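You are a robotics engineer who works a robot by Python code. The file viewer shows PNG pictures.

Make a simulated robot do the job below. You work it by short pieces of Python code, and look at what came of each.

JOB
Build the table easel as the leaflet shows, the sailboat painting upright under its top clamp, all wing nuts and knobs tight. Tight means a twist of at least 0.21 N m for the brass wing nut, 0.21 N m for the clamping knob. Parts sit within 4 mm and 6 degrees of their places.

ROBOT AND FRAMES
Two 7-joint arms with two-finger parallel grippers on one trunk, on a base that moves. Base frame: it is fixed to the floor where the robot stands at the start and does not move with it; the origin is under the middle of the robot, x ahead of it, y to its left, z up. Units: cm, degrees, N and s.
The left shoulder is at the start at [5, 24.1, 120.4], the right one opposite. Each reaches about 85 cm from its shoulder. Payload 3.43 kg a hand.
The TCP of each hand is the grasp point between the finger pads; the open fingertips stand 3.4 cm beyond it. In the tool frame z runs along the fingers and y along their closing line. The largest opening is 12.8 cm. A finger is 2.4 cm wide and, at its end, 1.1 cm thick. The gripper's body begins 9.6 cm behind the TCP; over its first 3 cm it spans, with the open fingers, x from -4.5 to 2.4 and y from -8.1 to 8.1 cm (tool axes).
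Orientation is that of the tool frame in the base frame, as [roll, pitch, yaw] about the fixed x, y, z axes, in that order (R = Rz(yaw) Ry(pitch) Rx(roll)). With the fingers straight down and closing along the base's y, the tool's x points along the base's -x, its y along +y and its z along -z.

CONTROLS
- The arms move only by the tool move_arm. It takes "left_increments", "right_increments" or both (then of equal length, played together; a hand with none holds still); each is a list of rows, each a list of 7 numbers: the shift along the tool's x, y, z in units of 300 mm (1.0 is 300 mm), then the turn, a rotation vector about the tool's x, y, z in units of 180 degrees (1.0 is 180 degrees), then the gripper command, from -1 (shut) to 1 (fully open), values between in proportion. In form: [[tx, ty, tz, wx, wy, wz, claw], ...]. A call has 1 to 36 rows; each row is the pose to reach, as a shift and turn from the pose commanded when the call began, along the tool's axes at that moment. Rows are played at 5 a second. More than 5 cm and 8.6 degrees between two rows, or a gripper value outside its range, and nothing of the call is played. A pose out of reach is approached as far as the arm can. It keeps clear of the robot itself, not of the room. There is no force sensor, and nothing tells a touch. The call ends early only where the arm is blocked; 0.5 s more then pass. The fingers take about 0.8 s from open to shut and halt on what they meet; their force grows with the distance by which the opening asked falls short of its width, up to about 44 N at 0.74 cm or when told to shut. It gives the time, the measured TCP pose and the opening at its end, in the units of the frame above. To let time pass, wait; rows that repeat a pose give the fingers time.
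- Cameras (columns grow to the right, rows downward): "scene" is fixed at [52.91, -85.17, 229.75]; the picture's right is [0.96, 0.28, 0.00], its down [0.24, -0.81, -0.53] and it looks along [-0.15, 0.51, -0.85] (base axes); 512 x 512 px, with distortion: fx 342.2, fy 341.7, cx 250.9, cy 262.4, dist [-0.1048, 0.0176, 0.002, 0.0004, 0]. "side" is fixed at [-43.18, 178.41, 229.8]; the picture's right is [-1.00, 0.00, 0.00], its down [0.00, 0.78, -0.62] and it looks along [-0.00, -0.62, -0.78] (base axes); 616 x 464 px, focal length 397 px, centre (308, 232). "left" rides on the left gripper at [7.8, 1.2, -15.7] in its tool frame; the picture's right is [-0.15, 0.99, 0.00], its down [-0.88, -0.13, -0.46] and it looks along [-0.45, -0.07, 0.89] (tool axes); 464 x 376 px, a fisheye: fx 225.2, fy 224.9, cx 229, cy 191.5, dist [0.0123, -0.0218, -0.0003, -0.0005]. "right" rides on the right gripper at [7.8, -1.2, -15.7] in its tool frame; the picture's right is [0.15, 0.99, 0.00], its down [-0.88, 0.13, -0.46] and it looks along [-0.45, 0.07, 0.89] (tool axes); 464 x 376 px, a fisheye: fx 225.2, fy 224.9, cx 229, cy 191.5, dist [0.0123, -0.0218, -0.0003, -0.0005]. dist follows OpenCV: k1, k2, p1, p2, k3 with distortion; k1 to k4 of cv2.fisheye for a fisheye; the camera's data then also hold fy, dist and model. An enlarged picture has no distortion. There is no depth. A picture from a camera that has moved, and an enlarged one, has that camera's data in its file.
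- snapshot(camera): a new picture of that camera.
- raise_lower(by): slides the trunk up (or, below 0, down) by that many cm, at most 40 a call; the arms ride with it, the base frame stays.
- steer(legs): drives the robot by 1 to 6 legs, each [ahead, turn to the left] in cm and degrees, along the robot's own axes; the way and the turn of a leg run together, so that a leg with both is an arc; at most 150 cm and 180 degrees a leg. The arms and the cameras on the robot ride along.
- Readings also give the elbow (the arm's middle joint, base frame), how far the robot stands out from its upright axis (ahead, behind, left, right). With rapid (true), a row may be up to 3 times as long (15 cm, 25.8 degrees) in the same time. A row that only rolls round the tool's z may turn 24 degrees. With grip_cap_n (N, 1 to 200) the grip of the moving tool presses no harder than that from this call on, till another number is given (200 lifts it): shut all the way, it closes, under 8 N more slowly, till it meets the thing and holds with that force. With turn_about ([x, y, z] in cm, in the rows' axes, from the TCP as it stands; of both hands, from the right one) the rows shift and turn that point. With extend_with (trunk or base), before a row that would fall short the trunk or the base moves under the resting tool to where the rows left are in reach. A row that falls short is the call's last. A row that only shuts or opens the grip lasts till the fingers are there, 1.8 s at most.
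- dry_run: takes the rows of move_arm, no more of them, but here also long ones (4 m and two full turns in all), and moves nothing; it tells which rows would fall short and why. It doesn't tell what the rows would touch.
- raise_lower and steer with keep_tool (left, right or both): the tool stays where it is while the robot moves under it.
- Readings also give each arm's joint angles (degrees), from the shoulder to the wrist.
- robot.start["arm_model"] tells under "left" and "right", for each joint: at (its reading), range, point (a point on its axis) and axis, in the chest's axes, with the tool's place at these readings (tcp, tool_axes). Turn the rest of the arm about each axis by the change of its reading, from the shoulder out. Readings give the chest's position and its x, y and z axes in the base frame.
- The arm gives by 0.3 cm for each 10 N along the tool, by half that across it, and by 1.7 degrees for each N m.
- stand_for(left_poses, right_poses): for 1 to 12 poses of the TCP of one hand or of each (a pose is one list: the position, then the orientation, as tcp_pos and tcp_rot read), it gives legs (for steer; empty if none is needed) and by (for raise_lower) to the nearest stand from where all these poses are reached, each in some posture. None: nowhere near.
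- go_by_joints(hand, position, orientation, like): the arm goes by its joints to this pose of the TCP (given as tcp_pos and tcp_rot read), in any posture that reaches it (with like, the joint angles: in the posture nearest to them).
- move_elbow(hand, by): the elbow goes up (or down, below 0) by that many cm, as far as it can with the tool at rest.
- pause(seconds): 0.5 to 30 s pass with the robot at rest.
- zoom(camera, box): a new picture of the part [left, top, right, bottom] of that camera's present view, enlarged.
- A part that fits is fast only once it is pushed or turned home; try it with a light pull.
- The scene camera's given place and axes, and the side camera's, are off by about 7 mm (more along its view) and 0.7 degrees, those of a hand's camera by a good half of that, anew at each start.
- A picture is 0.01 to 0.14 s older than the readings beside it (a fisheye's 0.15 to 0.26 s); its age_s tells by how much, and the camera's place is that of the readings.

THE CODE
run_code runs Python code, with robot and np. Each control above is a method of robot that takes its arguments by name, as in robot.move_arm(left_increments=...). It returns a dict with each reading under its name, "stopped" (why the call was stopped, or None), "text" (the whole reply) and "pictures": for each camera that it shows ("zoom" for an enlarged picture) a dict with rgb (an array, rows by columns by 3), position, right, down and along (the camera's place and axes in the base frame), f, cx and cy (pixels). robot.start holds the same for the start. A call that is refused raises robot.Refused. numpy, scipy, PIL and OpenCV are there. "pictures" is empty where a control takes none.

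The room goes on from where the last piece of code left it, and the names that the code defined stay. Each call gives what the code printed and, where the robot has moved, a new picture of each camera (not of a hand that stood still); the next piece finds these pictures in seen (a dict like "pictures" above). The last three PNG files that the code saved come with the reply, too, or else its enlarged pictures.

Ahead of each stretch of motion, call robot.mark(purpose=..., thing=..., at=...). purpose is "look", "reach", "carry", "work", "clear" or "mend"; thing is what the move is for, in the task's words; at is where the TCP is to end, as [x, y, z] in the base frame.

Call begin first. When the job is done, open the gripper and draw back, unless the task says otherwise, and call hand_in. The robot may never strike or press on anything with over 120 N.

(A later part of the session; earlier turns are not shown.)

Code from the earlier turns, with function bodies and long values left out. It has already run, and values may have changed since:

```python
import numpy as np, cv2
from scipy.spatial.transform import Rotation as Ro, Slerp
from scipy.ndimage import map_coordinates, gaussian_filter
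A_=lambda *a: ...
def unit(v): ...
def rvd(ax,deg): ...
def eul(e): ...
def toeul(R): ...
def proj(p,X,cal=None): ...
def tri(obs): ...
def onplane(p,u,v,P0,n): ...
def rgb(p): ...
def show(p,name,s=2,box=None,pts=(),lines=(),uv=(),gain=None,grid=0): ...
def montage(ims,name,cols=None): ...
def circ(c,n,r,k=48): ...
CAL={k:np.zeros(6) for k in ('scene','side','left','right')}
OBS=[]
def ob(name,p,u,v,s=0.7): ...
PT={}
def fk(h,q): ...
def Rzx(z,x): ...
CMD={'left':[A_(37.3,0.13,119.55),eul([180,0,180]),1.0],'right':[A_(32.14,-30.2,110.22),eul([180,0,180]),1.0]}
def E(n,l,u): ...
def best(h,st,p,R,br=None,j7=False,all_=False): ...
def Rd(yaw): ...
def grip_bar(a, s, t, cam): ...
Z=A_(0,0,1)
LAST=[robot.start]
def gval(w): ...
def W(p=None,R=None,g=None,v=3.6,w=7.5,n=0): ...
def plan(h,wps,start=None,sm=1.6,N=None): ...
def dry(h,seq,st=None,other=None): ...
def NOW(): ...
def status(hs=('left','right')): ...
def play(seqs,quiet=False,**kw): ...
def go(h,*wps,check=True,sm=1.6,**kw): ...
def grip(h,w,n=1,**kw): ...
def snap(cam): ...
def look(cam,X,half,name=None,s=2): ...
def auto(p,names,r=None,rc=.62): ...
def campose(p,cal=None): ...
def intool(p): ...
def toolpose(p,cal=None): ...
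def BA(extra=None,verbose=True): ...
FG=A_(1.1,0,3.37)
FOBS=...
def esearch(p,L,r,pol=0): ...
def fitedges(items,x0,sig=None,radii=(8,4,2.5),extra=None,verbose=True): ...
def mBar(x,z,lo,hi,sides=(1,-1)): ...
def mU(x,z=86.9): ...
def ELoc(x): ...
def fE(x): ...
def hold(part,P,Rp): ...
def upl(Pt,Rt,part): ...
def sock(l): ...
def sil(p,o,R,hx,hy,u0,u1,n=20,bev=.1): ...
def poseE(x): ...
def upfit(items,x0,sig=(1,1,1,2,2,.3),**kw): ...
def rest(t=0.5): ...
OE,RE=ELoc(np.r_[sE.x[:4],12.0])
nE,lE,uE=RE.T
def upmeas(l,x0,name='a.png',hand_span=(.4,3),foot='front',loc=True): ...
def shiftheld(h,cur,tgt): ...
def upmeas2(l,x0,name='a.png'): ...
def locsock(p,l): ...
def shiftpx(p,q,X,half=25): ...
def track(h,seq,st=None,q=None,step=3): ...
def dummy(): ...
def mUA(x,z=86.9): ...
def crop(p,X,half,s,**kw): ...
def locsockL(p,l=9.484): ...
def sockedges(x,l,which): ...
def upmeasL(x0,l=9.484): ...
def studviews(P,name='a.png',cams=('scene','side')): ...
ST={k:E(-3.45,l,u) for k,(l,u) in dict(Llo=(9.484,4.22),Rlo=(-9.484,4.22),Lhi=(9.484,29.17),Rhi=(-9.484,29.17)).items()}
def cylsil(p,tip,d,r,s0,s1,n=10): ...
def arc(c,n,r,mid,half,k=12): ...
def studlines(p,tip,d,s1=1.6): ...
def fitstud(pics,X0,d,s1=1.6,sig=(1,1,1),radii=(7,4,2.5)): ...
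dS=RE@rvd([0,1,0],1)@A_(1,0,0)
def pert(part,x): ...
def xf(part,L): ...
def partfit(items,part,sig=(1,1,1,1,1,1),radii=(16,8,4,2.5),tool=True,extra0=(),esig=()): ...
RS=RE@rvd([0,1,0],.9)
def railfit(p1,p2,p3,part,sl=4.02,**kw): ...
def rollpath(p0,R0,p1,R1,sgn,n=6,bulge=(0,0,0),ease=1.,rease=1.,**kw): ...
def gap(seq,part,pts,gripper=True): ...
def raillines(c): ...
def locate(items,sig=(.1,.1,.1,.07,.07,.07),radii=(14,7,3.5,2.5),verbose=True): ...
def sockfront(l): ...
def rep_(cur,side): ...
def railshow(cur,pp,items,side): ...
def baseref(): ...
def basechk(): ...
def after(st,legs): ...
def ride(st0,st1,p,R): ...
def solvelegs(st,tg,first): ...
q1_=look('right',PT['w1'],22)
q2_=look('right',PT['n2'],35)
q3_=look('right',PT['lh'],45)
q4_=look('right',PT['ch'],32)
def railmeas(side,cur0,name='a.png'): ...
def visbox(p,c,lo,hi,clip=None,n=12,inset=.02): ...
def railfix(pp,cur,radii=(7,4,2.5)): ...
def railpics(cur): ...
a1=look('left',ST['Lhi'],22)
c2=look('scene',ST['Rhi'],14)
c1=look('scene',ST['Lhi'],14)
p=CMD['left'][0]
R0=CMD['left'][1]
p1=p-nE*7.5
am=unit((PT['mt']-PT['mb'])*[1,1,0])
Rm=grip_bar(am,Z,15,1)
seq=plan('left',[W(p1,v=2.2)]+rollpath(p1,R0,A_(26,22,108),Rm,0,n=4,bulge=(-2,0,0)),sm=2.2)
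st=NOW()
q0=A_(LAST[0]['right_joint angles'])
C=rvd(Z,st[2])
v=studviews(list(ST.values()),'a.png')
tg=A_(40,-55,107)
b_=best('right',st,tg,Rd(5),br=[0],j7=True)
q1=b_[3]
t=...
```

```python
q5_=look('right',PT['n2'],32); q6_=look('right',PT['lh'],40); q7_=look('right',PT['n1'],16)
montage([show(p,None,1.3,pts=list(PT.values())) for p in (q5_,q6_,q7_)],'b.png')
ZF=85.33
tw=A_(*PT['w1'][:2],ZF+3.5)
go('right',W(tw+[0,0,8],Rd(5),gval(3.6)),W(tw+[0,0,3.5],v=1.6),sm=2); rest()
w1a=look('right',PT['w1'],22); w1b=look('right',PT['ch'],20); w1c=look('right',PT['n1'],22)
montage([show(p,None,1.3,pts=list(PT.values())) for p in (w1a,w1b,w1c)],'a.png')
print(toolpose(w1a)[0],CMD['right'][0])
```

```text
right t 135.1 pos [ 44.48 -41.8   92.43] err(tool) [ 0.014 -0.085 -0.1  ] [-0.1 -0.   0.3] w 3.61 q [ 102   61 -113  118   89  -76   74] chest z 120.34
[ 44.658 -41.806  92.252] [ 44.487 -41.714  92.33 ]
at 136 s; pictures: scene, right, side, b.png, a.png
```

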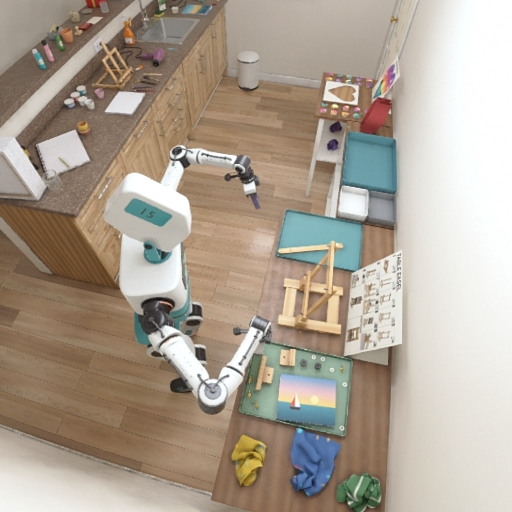

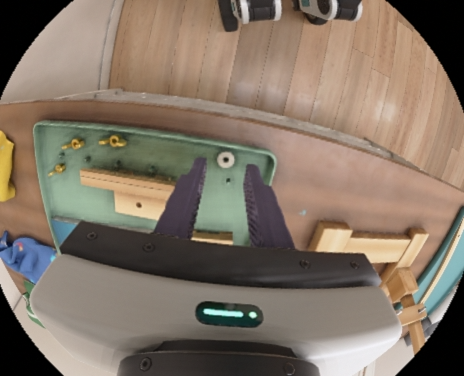

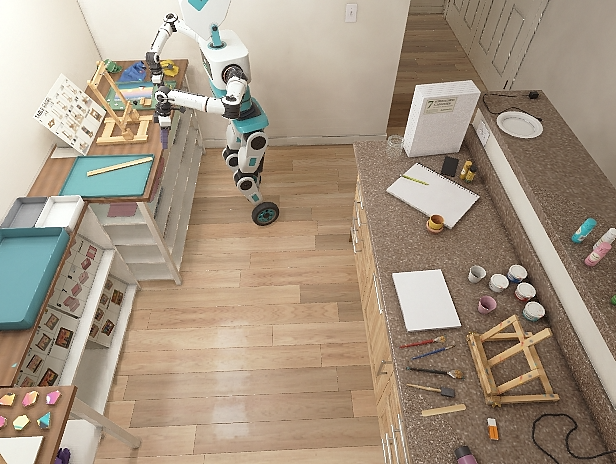

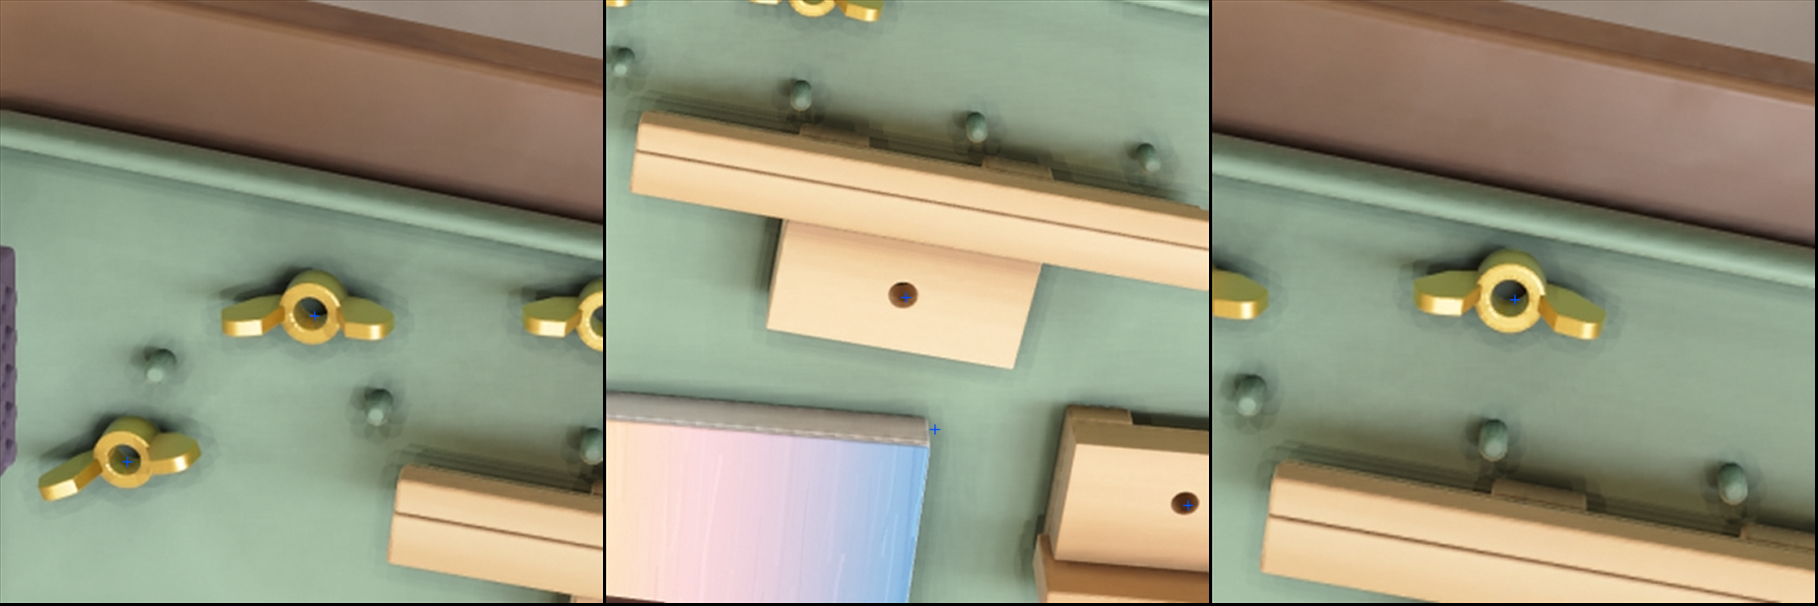

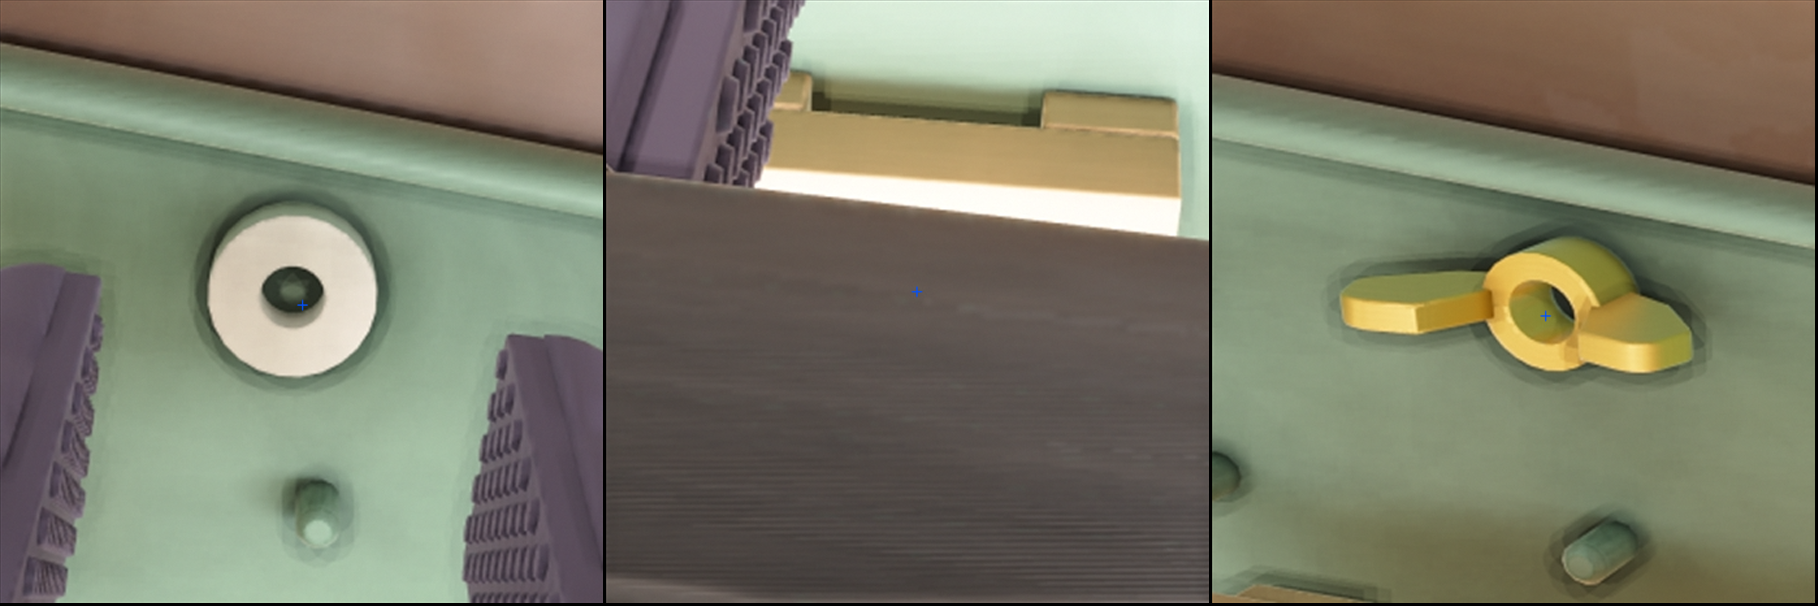

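```python
for n,p_,q in (('n2',q5_,(311,313)),('n3',q5_,(124,458)),('lh',q6_,(903-606,295)),('ch',q6_,(1185-606,503)),('n1',q7_,(1508-1212,298)),('w1',w1a,(293,296.5)),('n1',w1c,(1541-1212,311))): ob(n,p_,q[0]/1.3,q[1]/1.3,.7)
FOBS+=[(intool(w1a),3.61,1,-1,99/1.3,277/1.3,2),(intool(w1a),3.61,1,1,509/1.3,335/1.3,2)]
w1d=look('right',PT['lh'],18); w1e=look('right',PT['n3'],16)
auto(w1d,['lh'],rc=.7)
s=BA(verbose=False); print(CAL['right'],CAL[w1a['_k']],FG,{k:PT[k] for k in('w1','n1','n2','n3','lh','ch')},toolpose(w1a)[0])
zt_=PT['w1'][2]
def wm(x): 
    c=A_(x[0],x[1],zt_); v_=campose(w1a)[0]-c
    return [circ(c,Z,x[2]),circ(c,Z,x[3]),arc(c-Z*x[4],Z,x[3],-v_,50),arc(c-Z*x[4],Z,x[2],v_,45)]
xw=fitedges([(w1a,wm)],[*PT['w1'][:2],1.0,.37,.6],radii=(6,3,2))
print('nut',[tri([(q7_,(a[0]-1212)/1.3,a[1]/1.3),(w1c,(b[0]-1212)/1.3,b[1]/1.3)])[0]-PT['n1'] for a,b in (((1443,303),(1418,320)),((1593,330),(1640,358)))])
montage([show(w1a,None,1.3,lines=wm(xw)),show(w1d,None,1.3,pts=[PT['lh']]),show(w1e,None,1.3,pts=[PT['n3']])],'a.png')
```

```text
lh -1.3 -8.0; 
[ 0.302  0.185 -0.682  0.003  0.     0.003] [ 0.008  0.044  0.069  0.    -0.    -0.   ] [1.168 0.098 3.383] {'w1': array([ 44.466, -41.772,  85.915]), 'n1': array([ 44.628, -54.437,  86.287]), 'n2': array([ 45.813, -60.072,  86.271]), 'n3': array([ 49.71 , -63.246,  86.267]), 'lh': array([ 51.427, -50.555,  87.413]), 'ch': array([ 55.825, -41.697,  87.406])} [ 44.669 -41.761  92.322]
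fit [ 44.479 -41.777   1.012   0.344   0.483] sd [0.002 0.002 0.003 0.002 0.012] n 111 / 122 mad 0.18
nut [array([ 0.268, -1.088,  0.312]), array([-0.084,  1.452,  0.982])]
at 136 s; pictures: a.png
```

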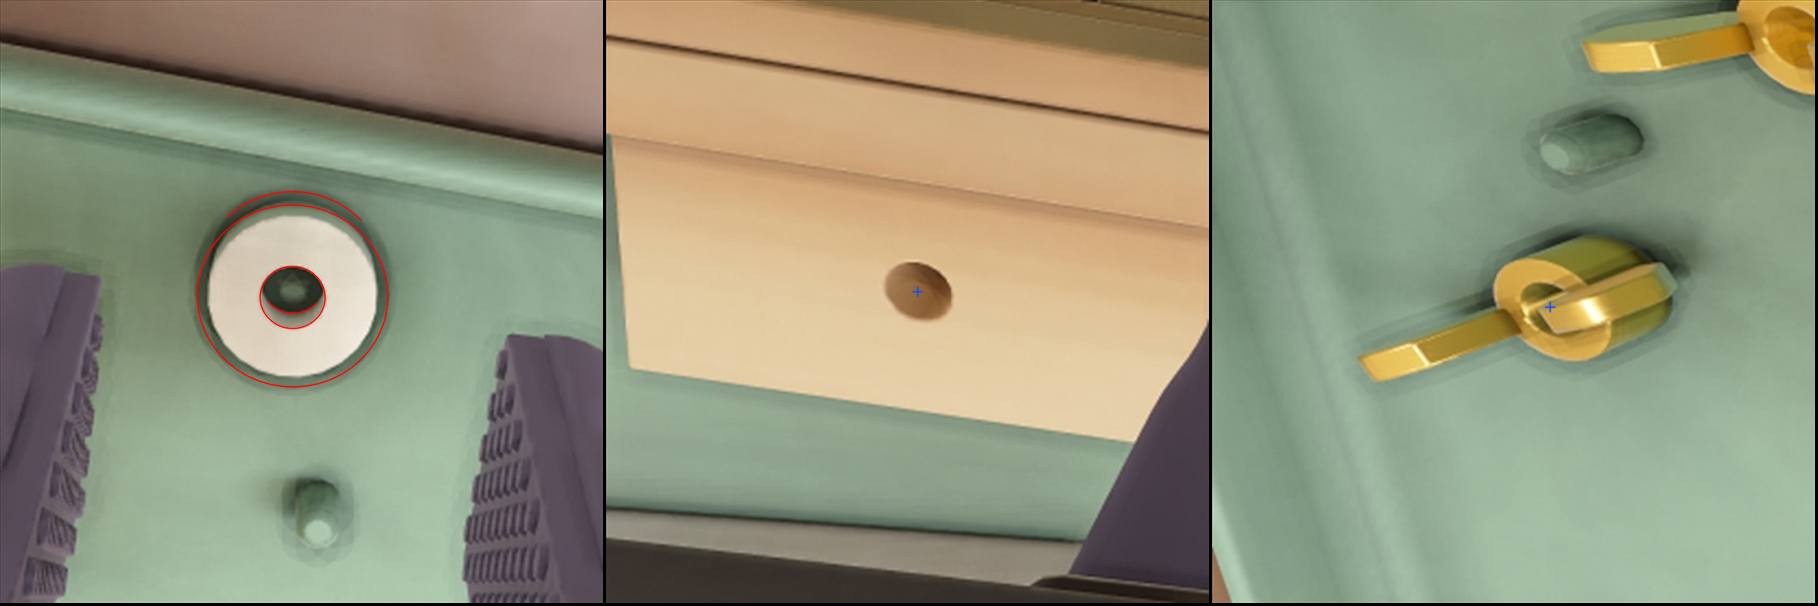

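```python
def washerfit(p,c0,n=Z,tool=False,radii=(8,4,2),sigz=1e-4):
    n=unit(n); a=unit(np.cross(n,[.3,.9,.1])); b=np.cross(n,a)
    q=intool(p) if tool else p
    f=lambda x:[circ(A_(c0)+a*x[0]+b*x[1]+n*x[2],n,.9),circ(A_(c0)+a*x[0]+b*x[1]+n*x[2],n,.34,24)]
    x=fitedges([(q,f)],np.zeros(3),sig=[1,1,sigz],radii=radii,verbose=False); return A_(c0)+a*x[0]+b*x[1]+n*x[2],f(x)
c,_=washerfit(w1a,PT['w1']); Pt,Rt=toolpose(w1a); d=A_(c[0],c[1],ZF+3.5)-Pt; print(d)
p=CMD['right'][0]
go('right',W(p+d+[0,0,1.2],v=1.2),W(p+d,v=.5),sm=1.2); rest()
g0=look('right',c,20); c_,L=washerfit(g0,c); Pt,Rt=toolpose(g0); print('in tool',Rt.T@(c_-Pt))
grip('right',0,grip_cap_n=20); rest()
g1=look('right',c,20)
cw,L2=washerfit(g1,Rt.T@(c_-Pt)*[1,0,1],tool=True,sigz=1); print(cw)
montage([show(g0,None,1.5,lines=L),show(intool(g1),None,1.5,lines=L2)],'a.png')
```

```text
[-0.192 -0.016 -3.492]
right t 137.0 pos [ 44.28 -41.73  88.81] err(tool) [0.015 0.    0.028] [-0.1 -0.   0.3] w 3.61 q [  97   60 -114  117   85  -72   76] chest z 120.34
in tool [-0.036 -0.235  2.915]
right t 139.2 pos [ 44.28 -41.73  88.83] err(tool) [0.015 0.    0.008] [-0.2 -0.   0.3] w 1.6 q [  97   60 -114  117   85  -72   76] chest z 120.34
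[-0.213  0.012  3.128]
at 140 s; pictures: scene, right, side, a.png
```

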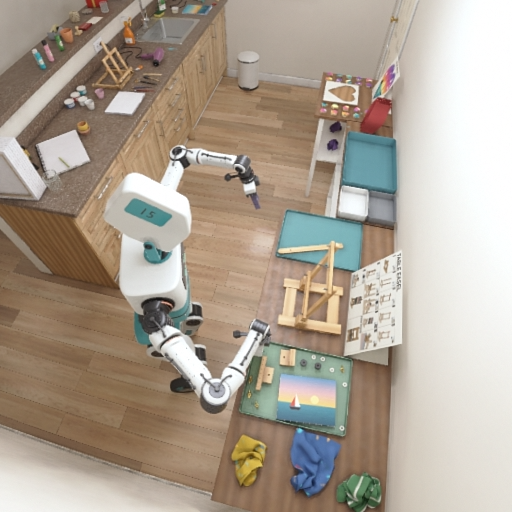

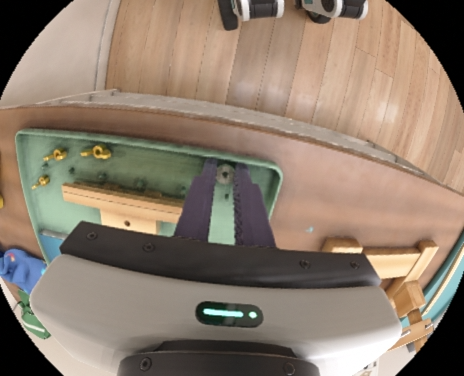

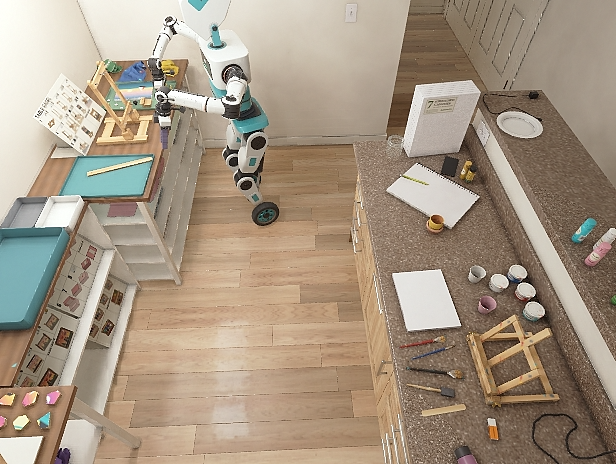

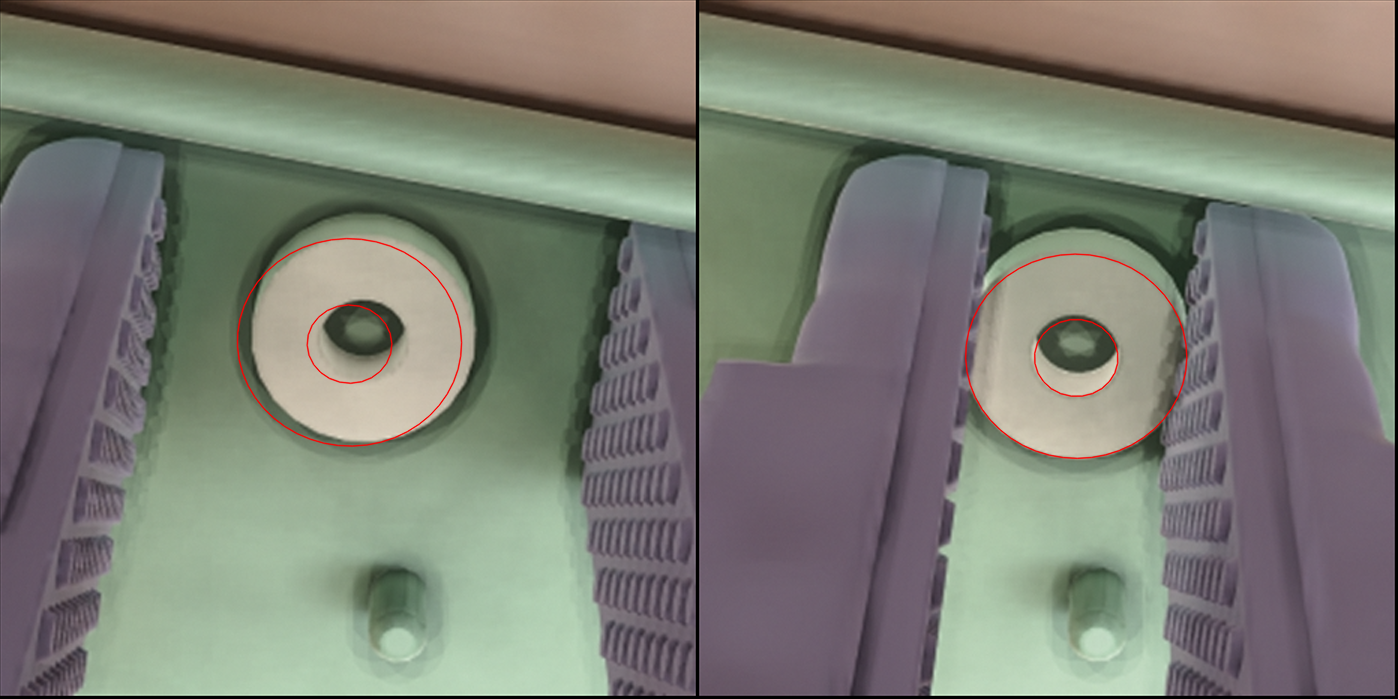

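```python
ef2=r'''
class PL(np.ndarray):
    """polyline with a reference point and a polarity (+1: brighter away from the point)"""
    pass
def pl(L,c,pol):
    L=np.asarray(L,float).view(PL); L.c=A_(c); L.pol=pol; return L
_es=esearch if 'es0' not in globals() else es0
es0=_es
def esearch(p,L,r,pol=0):
    if isinstance(L,PL) and getattr(L,'pol',0):
        uv=proj(p,np.asarray(L)); k=len(uv)//2; t=uv[k]-uv[k-1]; pol=L.pol*np.sign(A_(-t[1],t[0])@(uv[k]-proj(p,L.c)))
    return es0(p,np.asarray(L),r,pol)
def coarse(p,Ls,R=22):
    g=gaussian_filter(rgb(p).astype(float),(1.2,1.2,0)); gy,gx=np.gradient(g,axis=(0,1)); H,Wd=g.shape[:2]
    sh=np.arange(-R,R+1); S=np.zeros((len(sh),len(sh)))
    for L in Ls:
        uv=proj(p,np.asarray(L)); t=np.gradient(uv,axis=0); t/=np.linalg.norm(t,axis=1)[:,None]; n=np.c_[-t[:,1],t[:,0]]; pol=getattr(L,'pol',0)
        if pol: n*=np.sign((n*(uv-proj(p,L.c))).sum(1))[:,None]*pol
        for q,m in zip(uv,n):
            X=np.clip(int(q[0])+sh,0,Wd-1)[None,:]; Y=np.clip(int(q[1])+sh,0,H-1)[:,None]; d=gx[Y,X]*m[0]+gy[Y,X]*m[1]
            v=np.linalg.norm(d,axis=-1); v=v*np.sign(d.sum(-1)) if pol else v; S+=np.sign(v)*np.sqrt(np.abs(v))
    i,j=np.unravel_index(S.argmax(),S.shape); return A_(sh[j],sh[i])
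def fit2(p,c0,n,model,R=22,sigz=1e-4,radii=(3,2),verbose=False):
    """place of a round feature; model(c) gives its edges; it slides in the plane through c0 with normal n"""
    n=unit(n); c0=A_(c0)
    if R: c0=onplane(p,*(proj(p,c0)+coarse(p,model(c0),R)),c0,n)
    a=unit(np.cross(n,[.3,.9,.1])); b=np.cross(n,a); w=unit(c0-campose(p)[0]); w=w/abs(w@n); P=lambda x:c0+a*x[0]+b*x[1]+w*x[2]
    x=fitedges([(p,lambda x:model(P(x)))],np.zeros(3),sig=[1,1,sigz],radii=radii,verbose=verbose); return P(x)
'''
open('ef2.py','w').write(ef2); exec(ef2)
WT=.58
def wmodel(p,n,half=55):
    """n: from the washer's near face to its far face"""
    def m(c):
        v=c-campose(p)[0]; b=c+n*WT
        return [pl(arc(c,n,.9,v,half,18),c,-1),pl(arc(b,n,.9,-v,half-5,18),b,-1),pl(arc(c,n,.335,-v,50),c,1),pl(arc(b,n,.335,v,50),b,1)]
    return m
q=intool(g1); cw=fit2(q,[-.1,0,2.91],Z,wmodel(q,Z),verbose=True); print(cw)
print(fit2(q,[-.1,0,2.91],Z,wmodel(q,Z),sigz=1,verbose=True), fit2(w1a,PT['w1'],Z,wmodel(w1a,-Z),sigz=1,verbose=True))
montage([show(q,None,1.5,lines=wmodel(q,Z)(cw)),show(w1a,None,1.5,lines=wmodel(w1a,-Z)(c))],'a.png')
```

```text
fit [ 0.004 -0.004  0.   ] sd [0.005 0.006 0.   ] n 43 / 60 mad 0.71
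[-0.116  0.007  2.91 ]
fit [ 0.006 -0.002  0.16 ] sd [0.002 0.003 0.034] n 42 / 60 mad 0.19
fit [-0.005  0.007  0.534] sd [0.003 0.004 0.056] n 55 / 60 mad 0.42
[-0.185  0.012  3.07 ] [ 44.678 -41.736  85.382]
at 140 s; pictures: a.png
```

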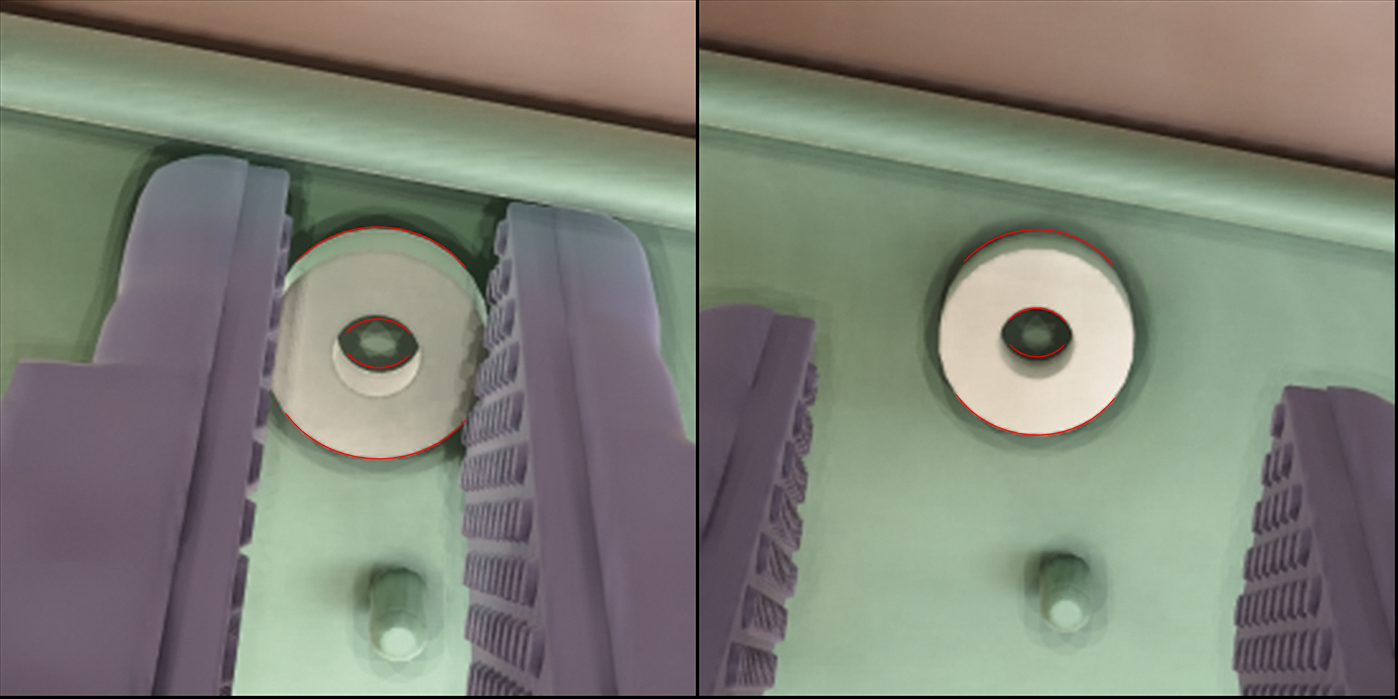

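```python
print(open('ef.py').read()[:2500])
ps=snap('scene'); pd=snap('side'); pr=snap('right')
montage([show(ps,None,1.6),show(pd,None,1.6)],'a.png')
z1=look('scene',A_(62,-35,90),75); z2=look('side',E(0,0,15),45)
montage([show(z1,None,1.05),show(z2,None,1.05)],'b.png')
show(pr,'c.png',2.5)
print(ST, RS, dS, cw)
print({k:np.round(v,2) for k,v in PT.items()})
print(z1['rgb'].shape,z2['rgb'].shape)
```

```text
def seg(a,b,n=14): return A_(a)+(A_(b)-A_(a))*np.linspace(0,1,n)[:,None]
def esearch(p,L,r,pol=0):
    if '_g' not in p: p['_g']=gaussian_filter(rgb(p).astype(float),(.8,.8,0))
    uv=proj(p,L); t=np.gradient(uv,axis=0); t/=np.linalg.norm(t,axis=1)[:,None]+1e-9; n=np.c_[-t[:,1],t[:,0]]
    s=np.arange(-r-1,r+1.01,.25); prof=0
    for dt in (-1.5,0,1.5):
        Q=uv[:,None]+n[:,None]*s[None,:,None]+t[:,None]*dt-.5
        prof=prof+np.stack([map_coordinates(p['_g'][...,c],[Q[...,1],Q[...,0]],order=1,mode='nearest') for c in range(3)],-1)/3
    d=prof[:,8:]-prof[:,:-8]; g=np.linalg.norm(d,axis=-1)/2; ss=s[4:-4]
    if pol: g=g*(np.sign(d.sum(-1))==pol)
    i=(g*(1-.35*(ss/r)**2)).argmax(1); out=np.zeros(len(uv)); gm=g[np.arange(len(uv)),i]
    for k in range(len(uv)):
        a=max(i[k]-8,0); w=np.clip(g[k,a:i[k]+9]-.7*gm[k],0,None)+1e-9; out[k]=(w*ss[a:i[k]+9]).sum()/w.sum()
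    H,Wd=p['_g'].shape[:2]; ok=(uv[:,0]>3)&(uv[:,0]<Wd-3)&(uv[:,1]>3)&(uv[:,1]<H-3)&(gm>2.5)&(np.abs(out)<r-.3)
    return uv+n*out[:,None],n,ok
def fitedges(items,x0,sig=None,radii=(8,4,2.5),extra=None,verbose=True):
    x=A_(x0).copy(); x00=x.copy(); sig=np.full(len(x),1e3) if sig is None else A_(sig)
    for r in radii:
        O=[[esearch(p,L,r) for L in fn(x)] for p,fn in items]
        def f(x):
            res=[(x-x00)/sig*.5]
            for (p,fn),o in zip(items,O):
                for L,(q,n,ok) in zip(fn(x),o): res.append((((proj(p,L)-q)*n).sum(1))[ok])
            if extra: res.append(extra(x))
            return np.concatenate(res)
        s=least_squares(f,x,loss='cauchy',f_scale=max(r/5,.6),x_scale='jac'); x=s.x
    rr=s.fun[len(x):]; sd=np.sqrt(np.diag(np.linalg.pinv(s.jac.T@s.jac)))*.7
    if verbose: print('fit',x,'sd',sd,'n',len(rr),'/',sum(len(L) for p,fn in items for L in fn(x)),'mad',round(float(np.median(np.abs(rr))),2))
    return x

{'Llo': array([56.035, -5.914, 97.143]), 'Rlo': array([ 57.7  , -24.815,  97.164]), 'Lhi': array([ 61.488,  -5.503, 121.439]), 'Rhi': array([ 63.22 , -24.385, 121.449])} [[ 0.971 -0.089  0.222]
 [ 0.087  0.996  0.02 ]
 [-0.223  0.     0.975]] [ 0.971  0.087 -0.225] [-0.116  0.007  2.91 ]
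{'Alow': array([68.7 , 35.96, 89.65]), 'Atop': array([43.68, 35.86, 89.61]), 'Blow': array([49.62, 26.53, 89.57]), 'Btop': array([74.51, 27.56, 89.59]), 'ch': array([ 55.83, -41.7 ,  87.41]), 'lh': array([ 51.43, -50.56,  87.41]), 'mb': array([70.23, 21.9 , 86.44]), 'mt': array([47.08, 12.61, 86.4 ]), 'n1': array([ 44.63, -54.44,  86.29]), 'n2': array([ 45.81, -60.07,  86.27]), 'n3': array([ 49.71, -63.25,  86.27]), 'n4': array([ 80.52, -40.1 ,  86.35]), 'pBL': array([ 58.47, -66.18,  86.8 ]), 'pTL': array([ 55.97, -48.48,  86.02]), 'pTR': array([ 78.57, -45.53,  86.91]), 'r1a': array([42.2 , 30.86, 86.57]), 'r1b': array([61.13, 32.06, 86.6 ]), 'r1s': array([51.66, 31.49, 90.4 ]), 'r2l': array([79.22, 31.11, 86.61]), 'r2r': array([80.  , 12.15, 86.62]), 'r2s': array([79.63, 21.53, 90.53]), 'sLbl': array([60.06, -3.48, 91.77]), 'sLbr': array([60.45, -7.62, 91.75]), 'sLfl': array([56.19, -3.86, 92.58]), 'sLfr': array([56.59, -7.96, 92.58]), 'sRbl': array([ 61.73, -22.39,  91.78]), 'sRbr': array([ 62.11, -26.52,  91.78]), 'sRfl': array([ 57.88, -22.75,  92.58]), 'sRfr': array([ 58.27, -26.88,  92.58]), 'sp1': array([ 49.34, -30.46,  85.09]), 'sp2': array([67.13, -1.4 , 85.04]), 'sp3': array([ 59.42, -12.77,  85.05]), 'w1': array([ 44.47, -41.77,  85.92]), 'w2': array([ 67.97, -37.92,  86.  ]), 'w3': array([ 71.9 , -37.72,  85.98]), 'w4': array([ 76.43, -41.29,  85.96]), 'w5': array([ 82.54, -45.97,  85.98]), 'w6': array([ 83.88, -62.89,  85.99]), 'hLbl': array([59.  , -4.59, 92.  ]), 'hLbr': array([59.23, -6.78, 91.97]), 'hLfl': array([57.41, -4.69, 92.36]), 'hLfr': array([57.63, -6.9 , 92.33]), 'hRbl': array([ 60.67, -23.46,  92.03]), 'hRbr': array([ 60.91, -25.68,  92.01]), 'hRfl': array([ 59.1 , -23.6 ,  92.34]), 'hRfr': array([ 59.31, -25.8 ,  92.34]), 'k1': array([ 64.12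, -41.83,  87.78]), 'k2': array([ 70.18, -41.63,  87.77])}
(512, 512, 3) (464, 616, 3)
at 140 s; pictures: a.png, b.png, c.png
```

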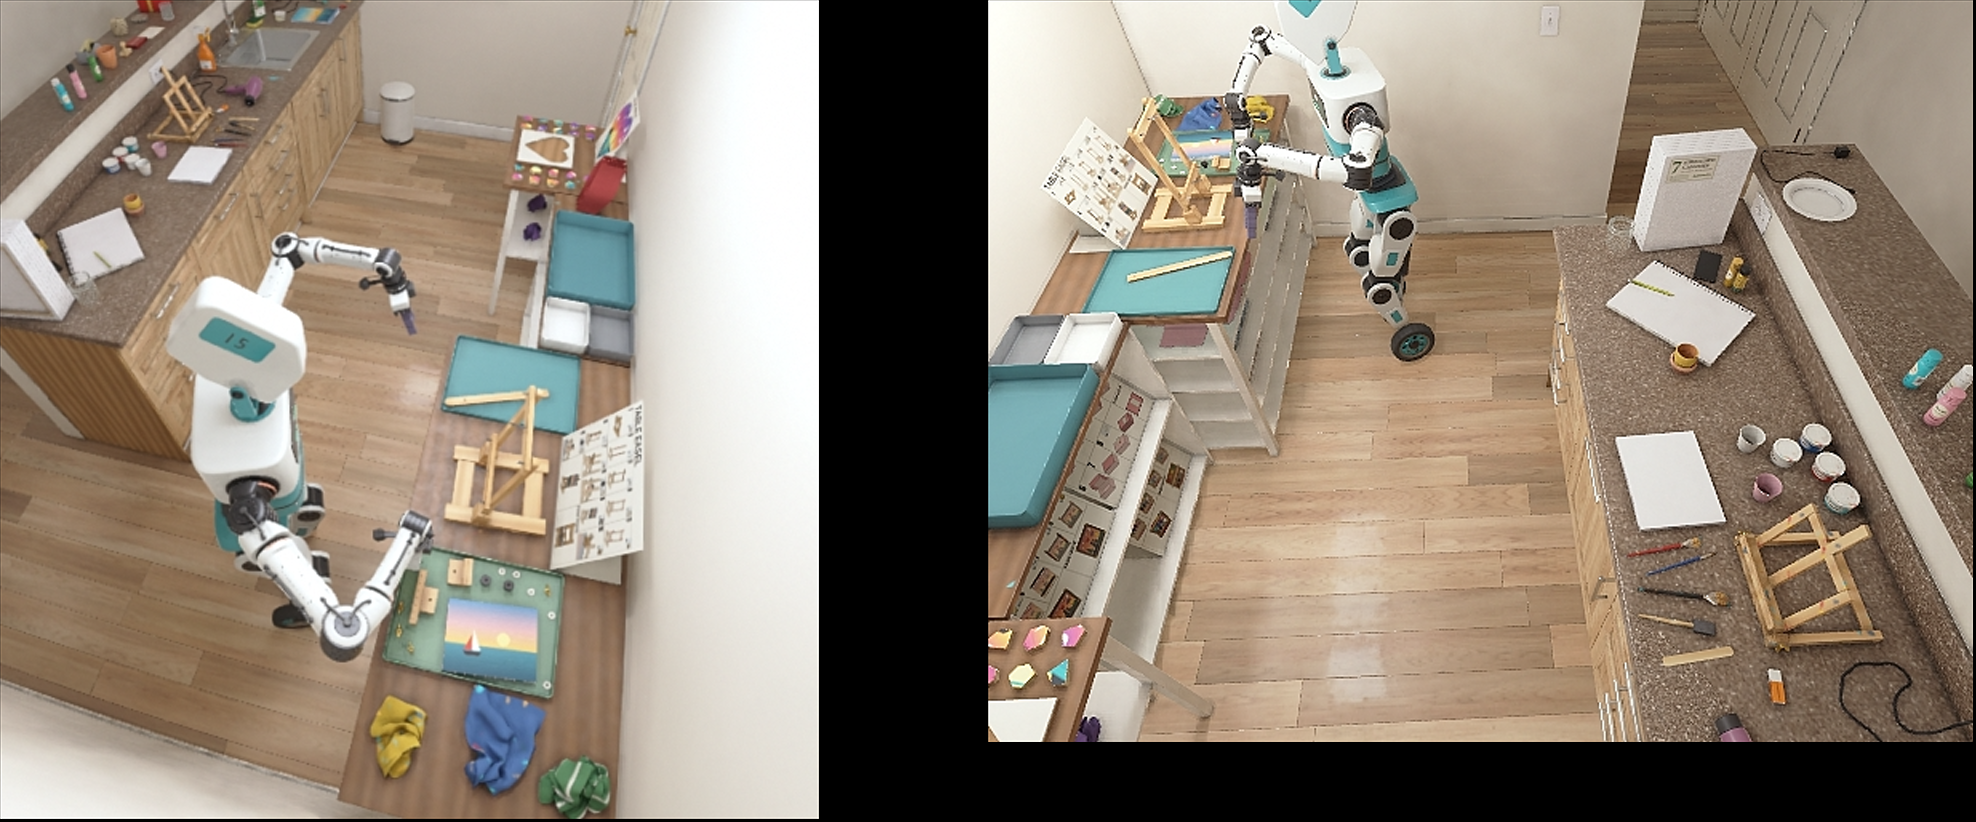

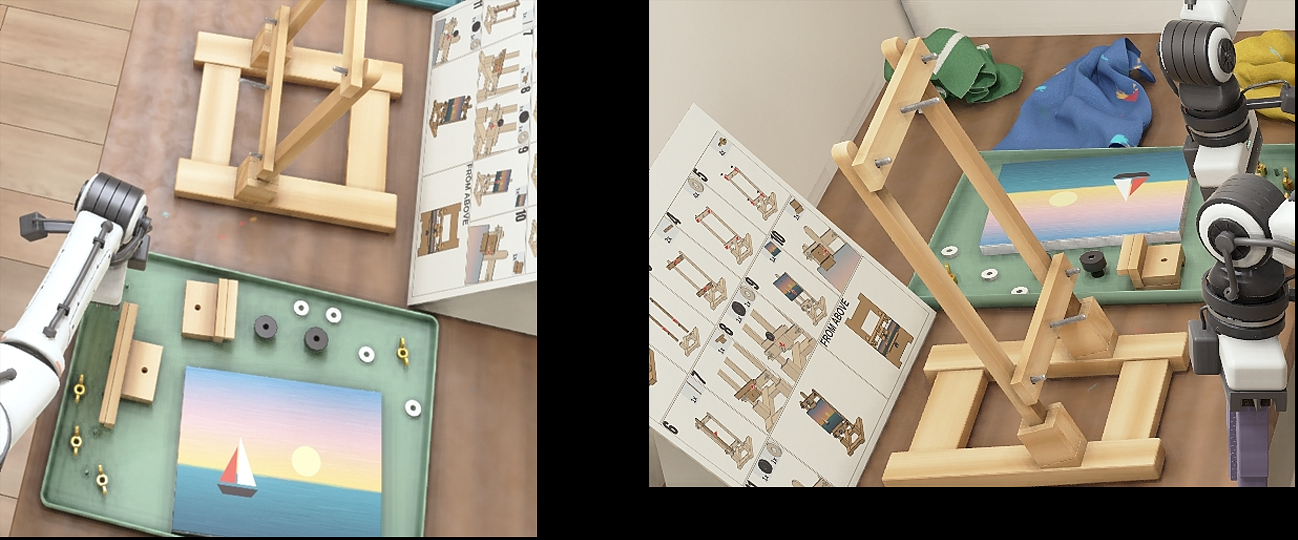

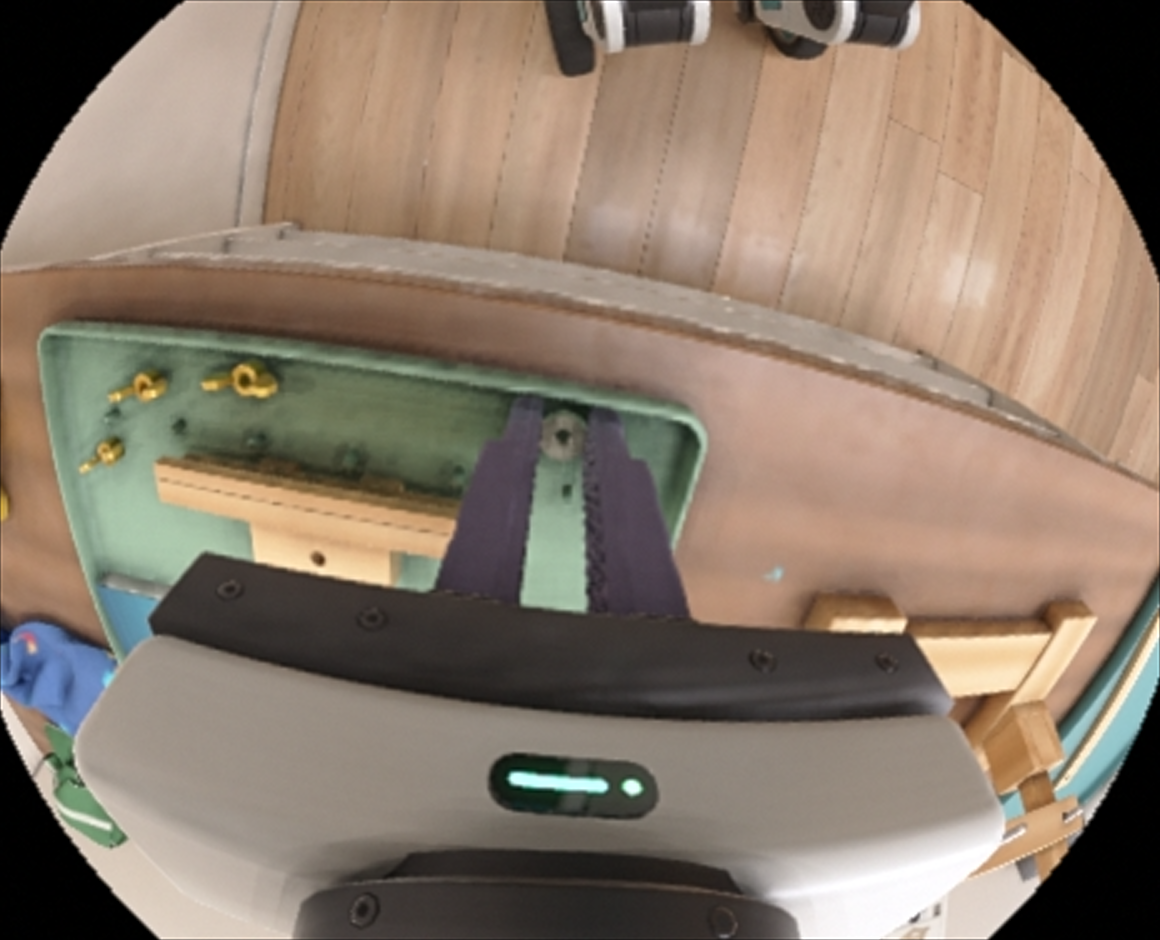

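```python
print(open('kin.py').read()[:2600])
uS=RS[:,2]; 
Rf=Rzx(dS,uS)
print(Rf)
st=NOW(); print(st)
def stand(d,turn=0,z=None):
    h=np.radians(st[2]); return (st[0]+d*np.cos(h),st[1]+d*np.sin(h),st[2]+turn,z or st[3])
for d in (0,4,8,12,16):
    s=stand(d); print('d',d,np.round(s,1))
    for k in ST: print('   ',k,best('right',s,ST[k]-dS*4.5,Rf,br=[0]),'| L',best('left',s,ST[k]-dS*4.5,Rf,br=[0]))
    print('   ',[(k,(lambda b:None if b is None else b[0])(best('right',s,A_(*PT[k][:2],88.85),Rd(5),br=[0]))) for k in ('w2','w3','w4','w5','w6','n4','k1','k2')])
```

```text
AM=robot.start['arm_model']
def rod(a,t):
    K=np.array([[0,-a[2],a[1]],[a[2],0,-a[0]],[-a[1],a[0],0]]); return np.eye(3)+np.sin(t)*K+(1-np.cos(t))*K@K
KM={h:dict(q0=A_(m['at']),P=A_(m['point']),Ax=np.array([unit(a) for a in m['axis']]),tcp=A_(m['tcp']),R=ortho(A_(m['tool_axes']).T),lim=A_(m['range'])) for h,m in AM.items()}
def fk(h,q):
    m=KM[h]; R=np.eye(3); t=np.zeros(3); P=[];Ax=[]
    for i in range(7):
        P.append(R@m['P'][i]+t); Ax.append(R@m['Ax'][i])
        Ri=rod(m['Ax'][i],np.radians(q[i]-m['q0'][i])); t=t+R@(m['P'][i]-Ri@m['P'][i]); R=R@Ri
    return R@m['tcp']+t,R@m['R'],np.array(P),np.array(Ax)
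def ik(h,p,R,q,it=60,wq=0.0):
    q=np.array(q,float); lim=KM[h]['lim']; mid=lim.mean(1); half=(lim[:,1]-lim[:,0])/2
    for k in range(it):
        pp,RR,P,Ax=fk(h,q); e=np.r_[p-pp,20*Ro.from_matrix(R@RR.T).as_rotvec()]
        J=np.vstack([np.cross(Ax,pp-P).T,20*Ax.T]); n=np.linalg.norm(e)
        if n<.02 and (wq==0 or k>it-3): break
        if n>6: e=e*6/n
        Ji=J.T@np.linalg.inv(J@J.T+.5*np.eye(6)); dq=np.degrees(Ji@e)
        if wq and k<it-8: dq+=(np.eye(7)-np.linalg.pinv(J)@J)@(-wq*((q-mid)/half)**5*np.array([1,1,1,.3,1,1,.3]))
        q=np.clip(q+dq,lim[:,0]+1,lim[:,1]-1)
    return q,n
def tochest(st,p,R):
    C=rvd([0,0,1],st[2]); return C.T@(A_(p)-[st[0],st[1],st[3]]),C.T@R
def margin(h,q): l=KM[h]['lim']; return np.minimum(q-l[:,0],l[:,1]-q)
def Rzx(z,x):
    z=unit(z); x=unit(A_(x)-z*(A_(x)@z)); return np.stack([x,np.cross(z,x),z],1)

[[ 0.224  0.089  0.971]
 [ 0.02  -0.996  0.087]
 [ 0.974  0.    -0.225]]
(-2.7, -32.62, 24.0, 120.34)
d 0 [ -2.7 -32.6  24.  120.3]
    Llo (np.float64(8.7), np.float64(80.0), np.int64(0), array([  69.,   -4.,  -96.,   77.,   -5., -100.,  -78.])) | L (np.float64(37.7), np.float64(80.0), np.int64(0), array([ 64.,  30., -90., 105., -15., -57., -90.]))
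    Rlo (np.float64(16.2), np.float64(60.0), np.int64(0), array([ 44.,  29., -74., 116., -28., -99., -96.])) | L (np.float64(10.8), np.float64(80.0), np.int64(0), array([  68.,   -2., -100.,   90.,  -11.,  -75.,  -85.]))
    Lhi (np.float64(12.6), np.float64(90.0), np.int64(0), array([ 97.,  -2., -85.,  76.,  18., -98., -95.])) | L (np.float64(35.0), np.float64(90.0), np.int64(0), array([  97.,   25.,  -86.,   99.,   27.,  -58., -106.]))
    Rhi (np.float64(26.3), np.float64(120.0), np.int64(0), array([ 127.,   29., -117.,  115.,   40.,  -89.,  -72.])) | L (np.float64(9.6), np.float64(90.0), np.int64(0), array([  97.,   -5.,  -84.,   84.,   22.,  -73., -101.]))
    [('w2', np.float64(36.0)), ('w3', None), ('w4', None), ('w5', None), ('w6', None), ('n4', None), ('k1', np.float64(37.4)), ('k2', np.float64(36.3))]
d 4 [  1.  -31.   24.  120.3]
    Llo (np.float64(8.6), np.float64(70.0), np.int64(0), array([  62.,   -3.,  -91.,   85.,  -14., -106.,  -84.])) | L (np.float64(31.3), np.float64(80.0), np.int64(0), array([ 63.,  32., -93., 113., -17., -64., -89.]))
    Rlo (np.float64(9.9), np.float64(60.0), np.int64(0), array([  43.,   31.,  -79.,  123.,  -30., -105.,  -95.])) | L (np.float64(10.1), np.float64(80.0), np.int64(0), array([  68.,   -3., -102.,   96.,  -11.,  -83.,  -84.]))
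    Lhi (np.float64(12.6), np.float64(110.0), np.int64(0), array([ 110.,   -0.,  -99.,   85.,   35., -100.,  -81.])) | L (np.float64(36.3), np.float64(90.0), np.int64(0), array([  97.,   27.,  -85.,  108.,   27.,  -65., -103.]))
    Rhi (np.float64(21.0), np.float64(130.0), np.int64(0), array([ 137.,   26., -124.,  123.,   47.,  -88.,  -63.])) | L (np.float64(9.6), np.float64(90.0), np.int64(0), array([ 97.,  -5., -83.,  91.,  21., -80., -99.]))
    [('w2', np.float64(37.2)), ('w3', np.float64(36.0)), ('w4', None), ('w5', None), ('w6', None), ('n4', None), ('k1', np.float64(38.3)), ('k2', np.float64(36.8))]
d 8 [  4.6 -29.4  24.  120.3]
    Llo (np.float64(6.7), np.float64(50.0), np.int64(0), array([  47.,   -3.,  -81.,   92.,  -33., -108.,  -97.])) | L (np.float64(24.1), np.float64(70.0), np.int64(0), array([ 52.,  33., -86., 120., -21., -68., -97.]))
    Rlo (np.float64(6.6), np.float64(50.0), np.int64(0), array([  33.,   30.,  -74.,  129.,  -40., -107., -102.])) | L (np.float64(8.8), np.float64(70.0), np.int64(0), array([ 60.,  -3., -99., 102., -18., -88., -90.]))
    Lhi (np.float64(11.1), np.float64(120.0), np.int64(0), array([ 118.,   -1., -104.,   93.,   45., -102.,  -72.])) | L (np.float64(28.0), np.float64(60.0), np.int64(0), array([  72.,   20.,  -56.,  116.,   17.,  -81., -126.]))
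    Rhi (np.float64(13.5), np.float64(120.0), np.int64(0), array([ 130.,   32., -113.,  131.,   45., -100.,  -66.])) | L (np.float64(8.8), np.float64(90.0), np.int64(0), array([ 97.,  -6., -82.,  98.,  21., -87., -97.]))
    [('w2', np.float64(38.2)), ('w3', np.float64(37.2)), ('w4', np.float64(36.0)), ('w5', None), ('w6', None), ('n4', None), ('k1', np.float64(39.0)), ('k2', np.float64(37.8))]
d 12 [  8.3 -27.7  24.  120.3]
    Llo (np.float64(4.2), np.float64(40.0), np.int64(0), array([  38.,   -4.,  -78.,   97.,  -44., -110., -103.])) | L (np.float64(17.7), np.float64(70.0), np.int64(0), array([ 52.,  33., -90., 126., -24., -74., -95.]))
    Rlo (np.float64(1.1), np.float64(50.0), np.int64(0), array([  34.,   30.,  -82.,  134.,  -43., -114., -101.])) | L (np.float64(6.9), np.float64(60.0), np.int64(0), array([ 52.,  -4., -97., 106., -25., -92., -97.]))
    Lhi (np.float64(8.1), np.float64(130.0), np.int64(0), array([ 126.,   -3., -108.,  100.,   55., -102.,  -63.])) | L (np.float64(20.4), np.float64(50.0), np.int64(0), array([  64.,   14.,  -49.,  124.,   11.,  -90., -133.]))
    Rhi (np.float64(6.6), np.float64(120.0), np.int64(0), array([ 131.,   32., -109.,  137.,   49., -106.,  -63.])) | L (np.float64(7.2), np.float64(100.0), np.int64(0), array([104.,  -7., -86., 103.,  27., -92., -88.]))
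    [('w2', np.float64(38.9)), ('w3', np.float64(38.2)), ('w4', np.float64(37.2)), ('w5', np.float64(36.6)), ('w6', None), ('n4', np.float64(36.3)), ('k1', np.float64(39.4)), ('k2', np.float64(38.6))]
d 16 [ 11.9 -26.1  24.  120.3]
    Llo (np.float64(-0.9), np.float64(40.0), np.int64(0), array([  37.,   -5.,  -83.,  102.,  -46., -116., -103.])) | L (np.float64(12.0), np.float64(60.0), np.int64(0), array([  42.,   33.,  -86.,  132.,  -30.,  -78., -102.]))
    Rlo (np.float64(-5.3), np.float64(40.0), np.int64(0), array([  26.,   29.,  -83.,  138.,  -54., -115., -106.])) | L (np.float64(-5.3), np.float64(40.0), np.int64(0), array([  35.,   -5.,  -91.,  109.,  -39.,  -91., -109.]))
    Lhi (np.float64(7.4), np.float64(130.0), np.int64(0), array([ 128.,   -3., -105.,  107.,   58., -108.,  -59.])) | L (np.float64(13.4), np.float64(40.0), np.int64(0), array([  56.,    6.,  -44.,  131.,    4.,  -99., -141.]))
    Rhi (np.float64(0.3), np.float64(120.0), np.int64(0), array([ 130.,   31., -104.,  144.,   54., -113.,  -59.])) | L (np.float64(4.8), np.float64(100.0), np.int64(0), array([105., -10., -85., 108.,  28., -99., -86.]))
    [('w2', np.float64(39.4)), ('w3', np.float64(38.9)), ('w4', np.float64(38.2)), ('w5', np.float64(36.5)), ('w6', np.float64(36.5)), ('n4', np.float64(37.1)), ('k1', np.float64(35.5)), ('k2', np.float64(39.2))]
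at 140 s; pictures: none, as the robot has not moved
```

```python
def remeas(k,s1=1.4,cams=('scene','side'),showit=None):
    pics=[look(c,ST[k]+dS*.5,{'scene':14,'side':12}[c]) for c in cams]
    X=fitstud(pics,ST[k],dS,s1)
    return X,pics
ims=[]
for k in ST:
    X,pics=remeas(k); print(k,X,RS.T@(X-ST[k]))
    ims+=[crop(p,X+dS*.5,55,4,lines=studlines(p,X,dS,1.4)) for p in pics]
montage(ims,'a.png',4)
Rb=Rzx(dS,-uS)   # camera below
cwf=A_(-0.14,0.007,3.5)  # far face of the washer in the tool frame
def at(k,gap,R,c): return ST[k]-dS*gap-R@c
p0,R0,_=CMD['right']
p1=at('Rlo',3,Rb,cwf)
wps=[W(p0+[0,0,3.5],v=2.5),W(p0*.6+p1*.4+[-1.5,0,4],Slerp([0,1],Ro.from_matrix([R0,Rb]))(.4).as_matrix()),W(p1,Rb)]
seq=plan('right',wps); print(len(seq),dry('right',seq)); track('right',seq)
```

```text
Llo [56.027 -5.956 97.116] [-0.005 -0.041 -0.03 ]
Rlo [ 57.7   -24.86   97.138] [ 0.002 -0.045 -0.027]
Lhi [ 61.45   -5.521 121.453] [-0.041 -0.015  0.005]
Rhi [ 63.222 -24.42  121.445] [ 0.    -0.035 -0.004]
14 every row is in reach
at 140 s; pictures: scene, side, a.png
```

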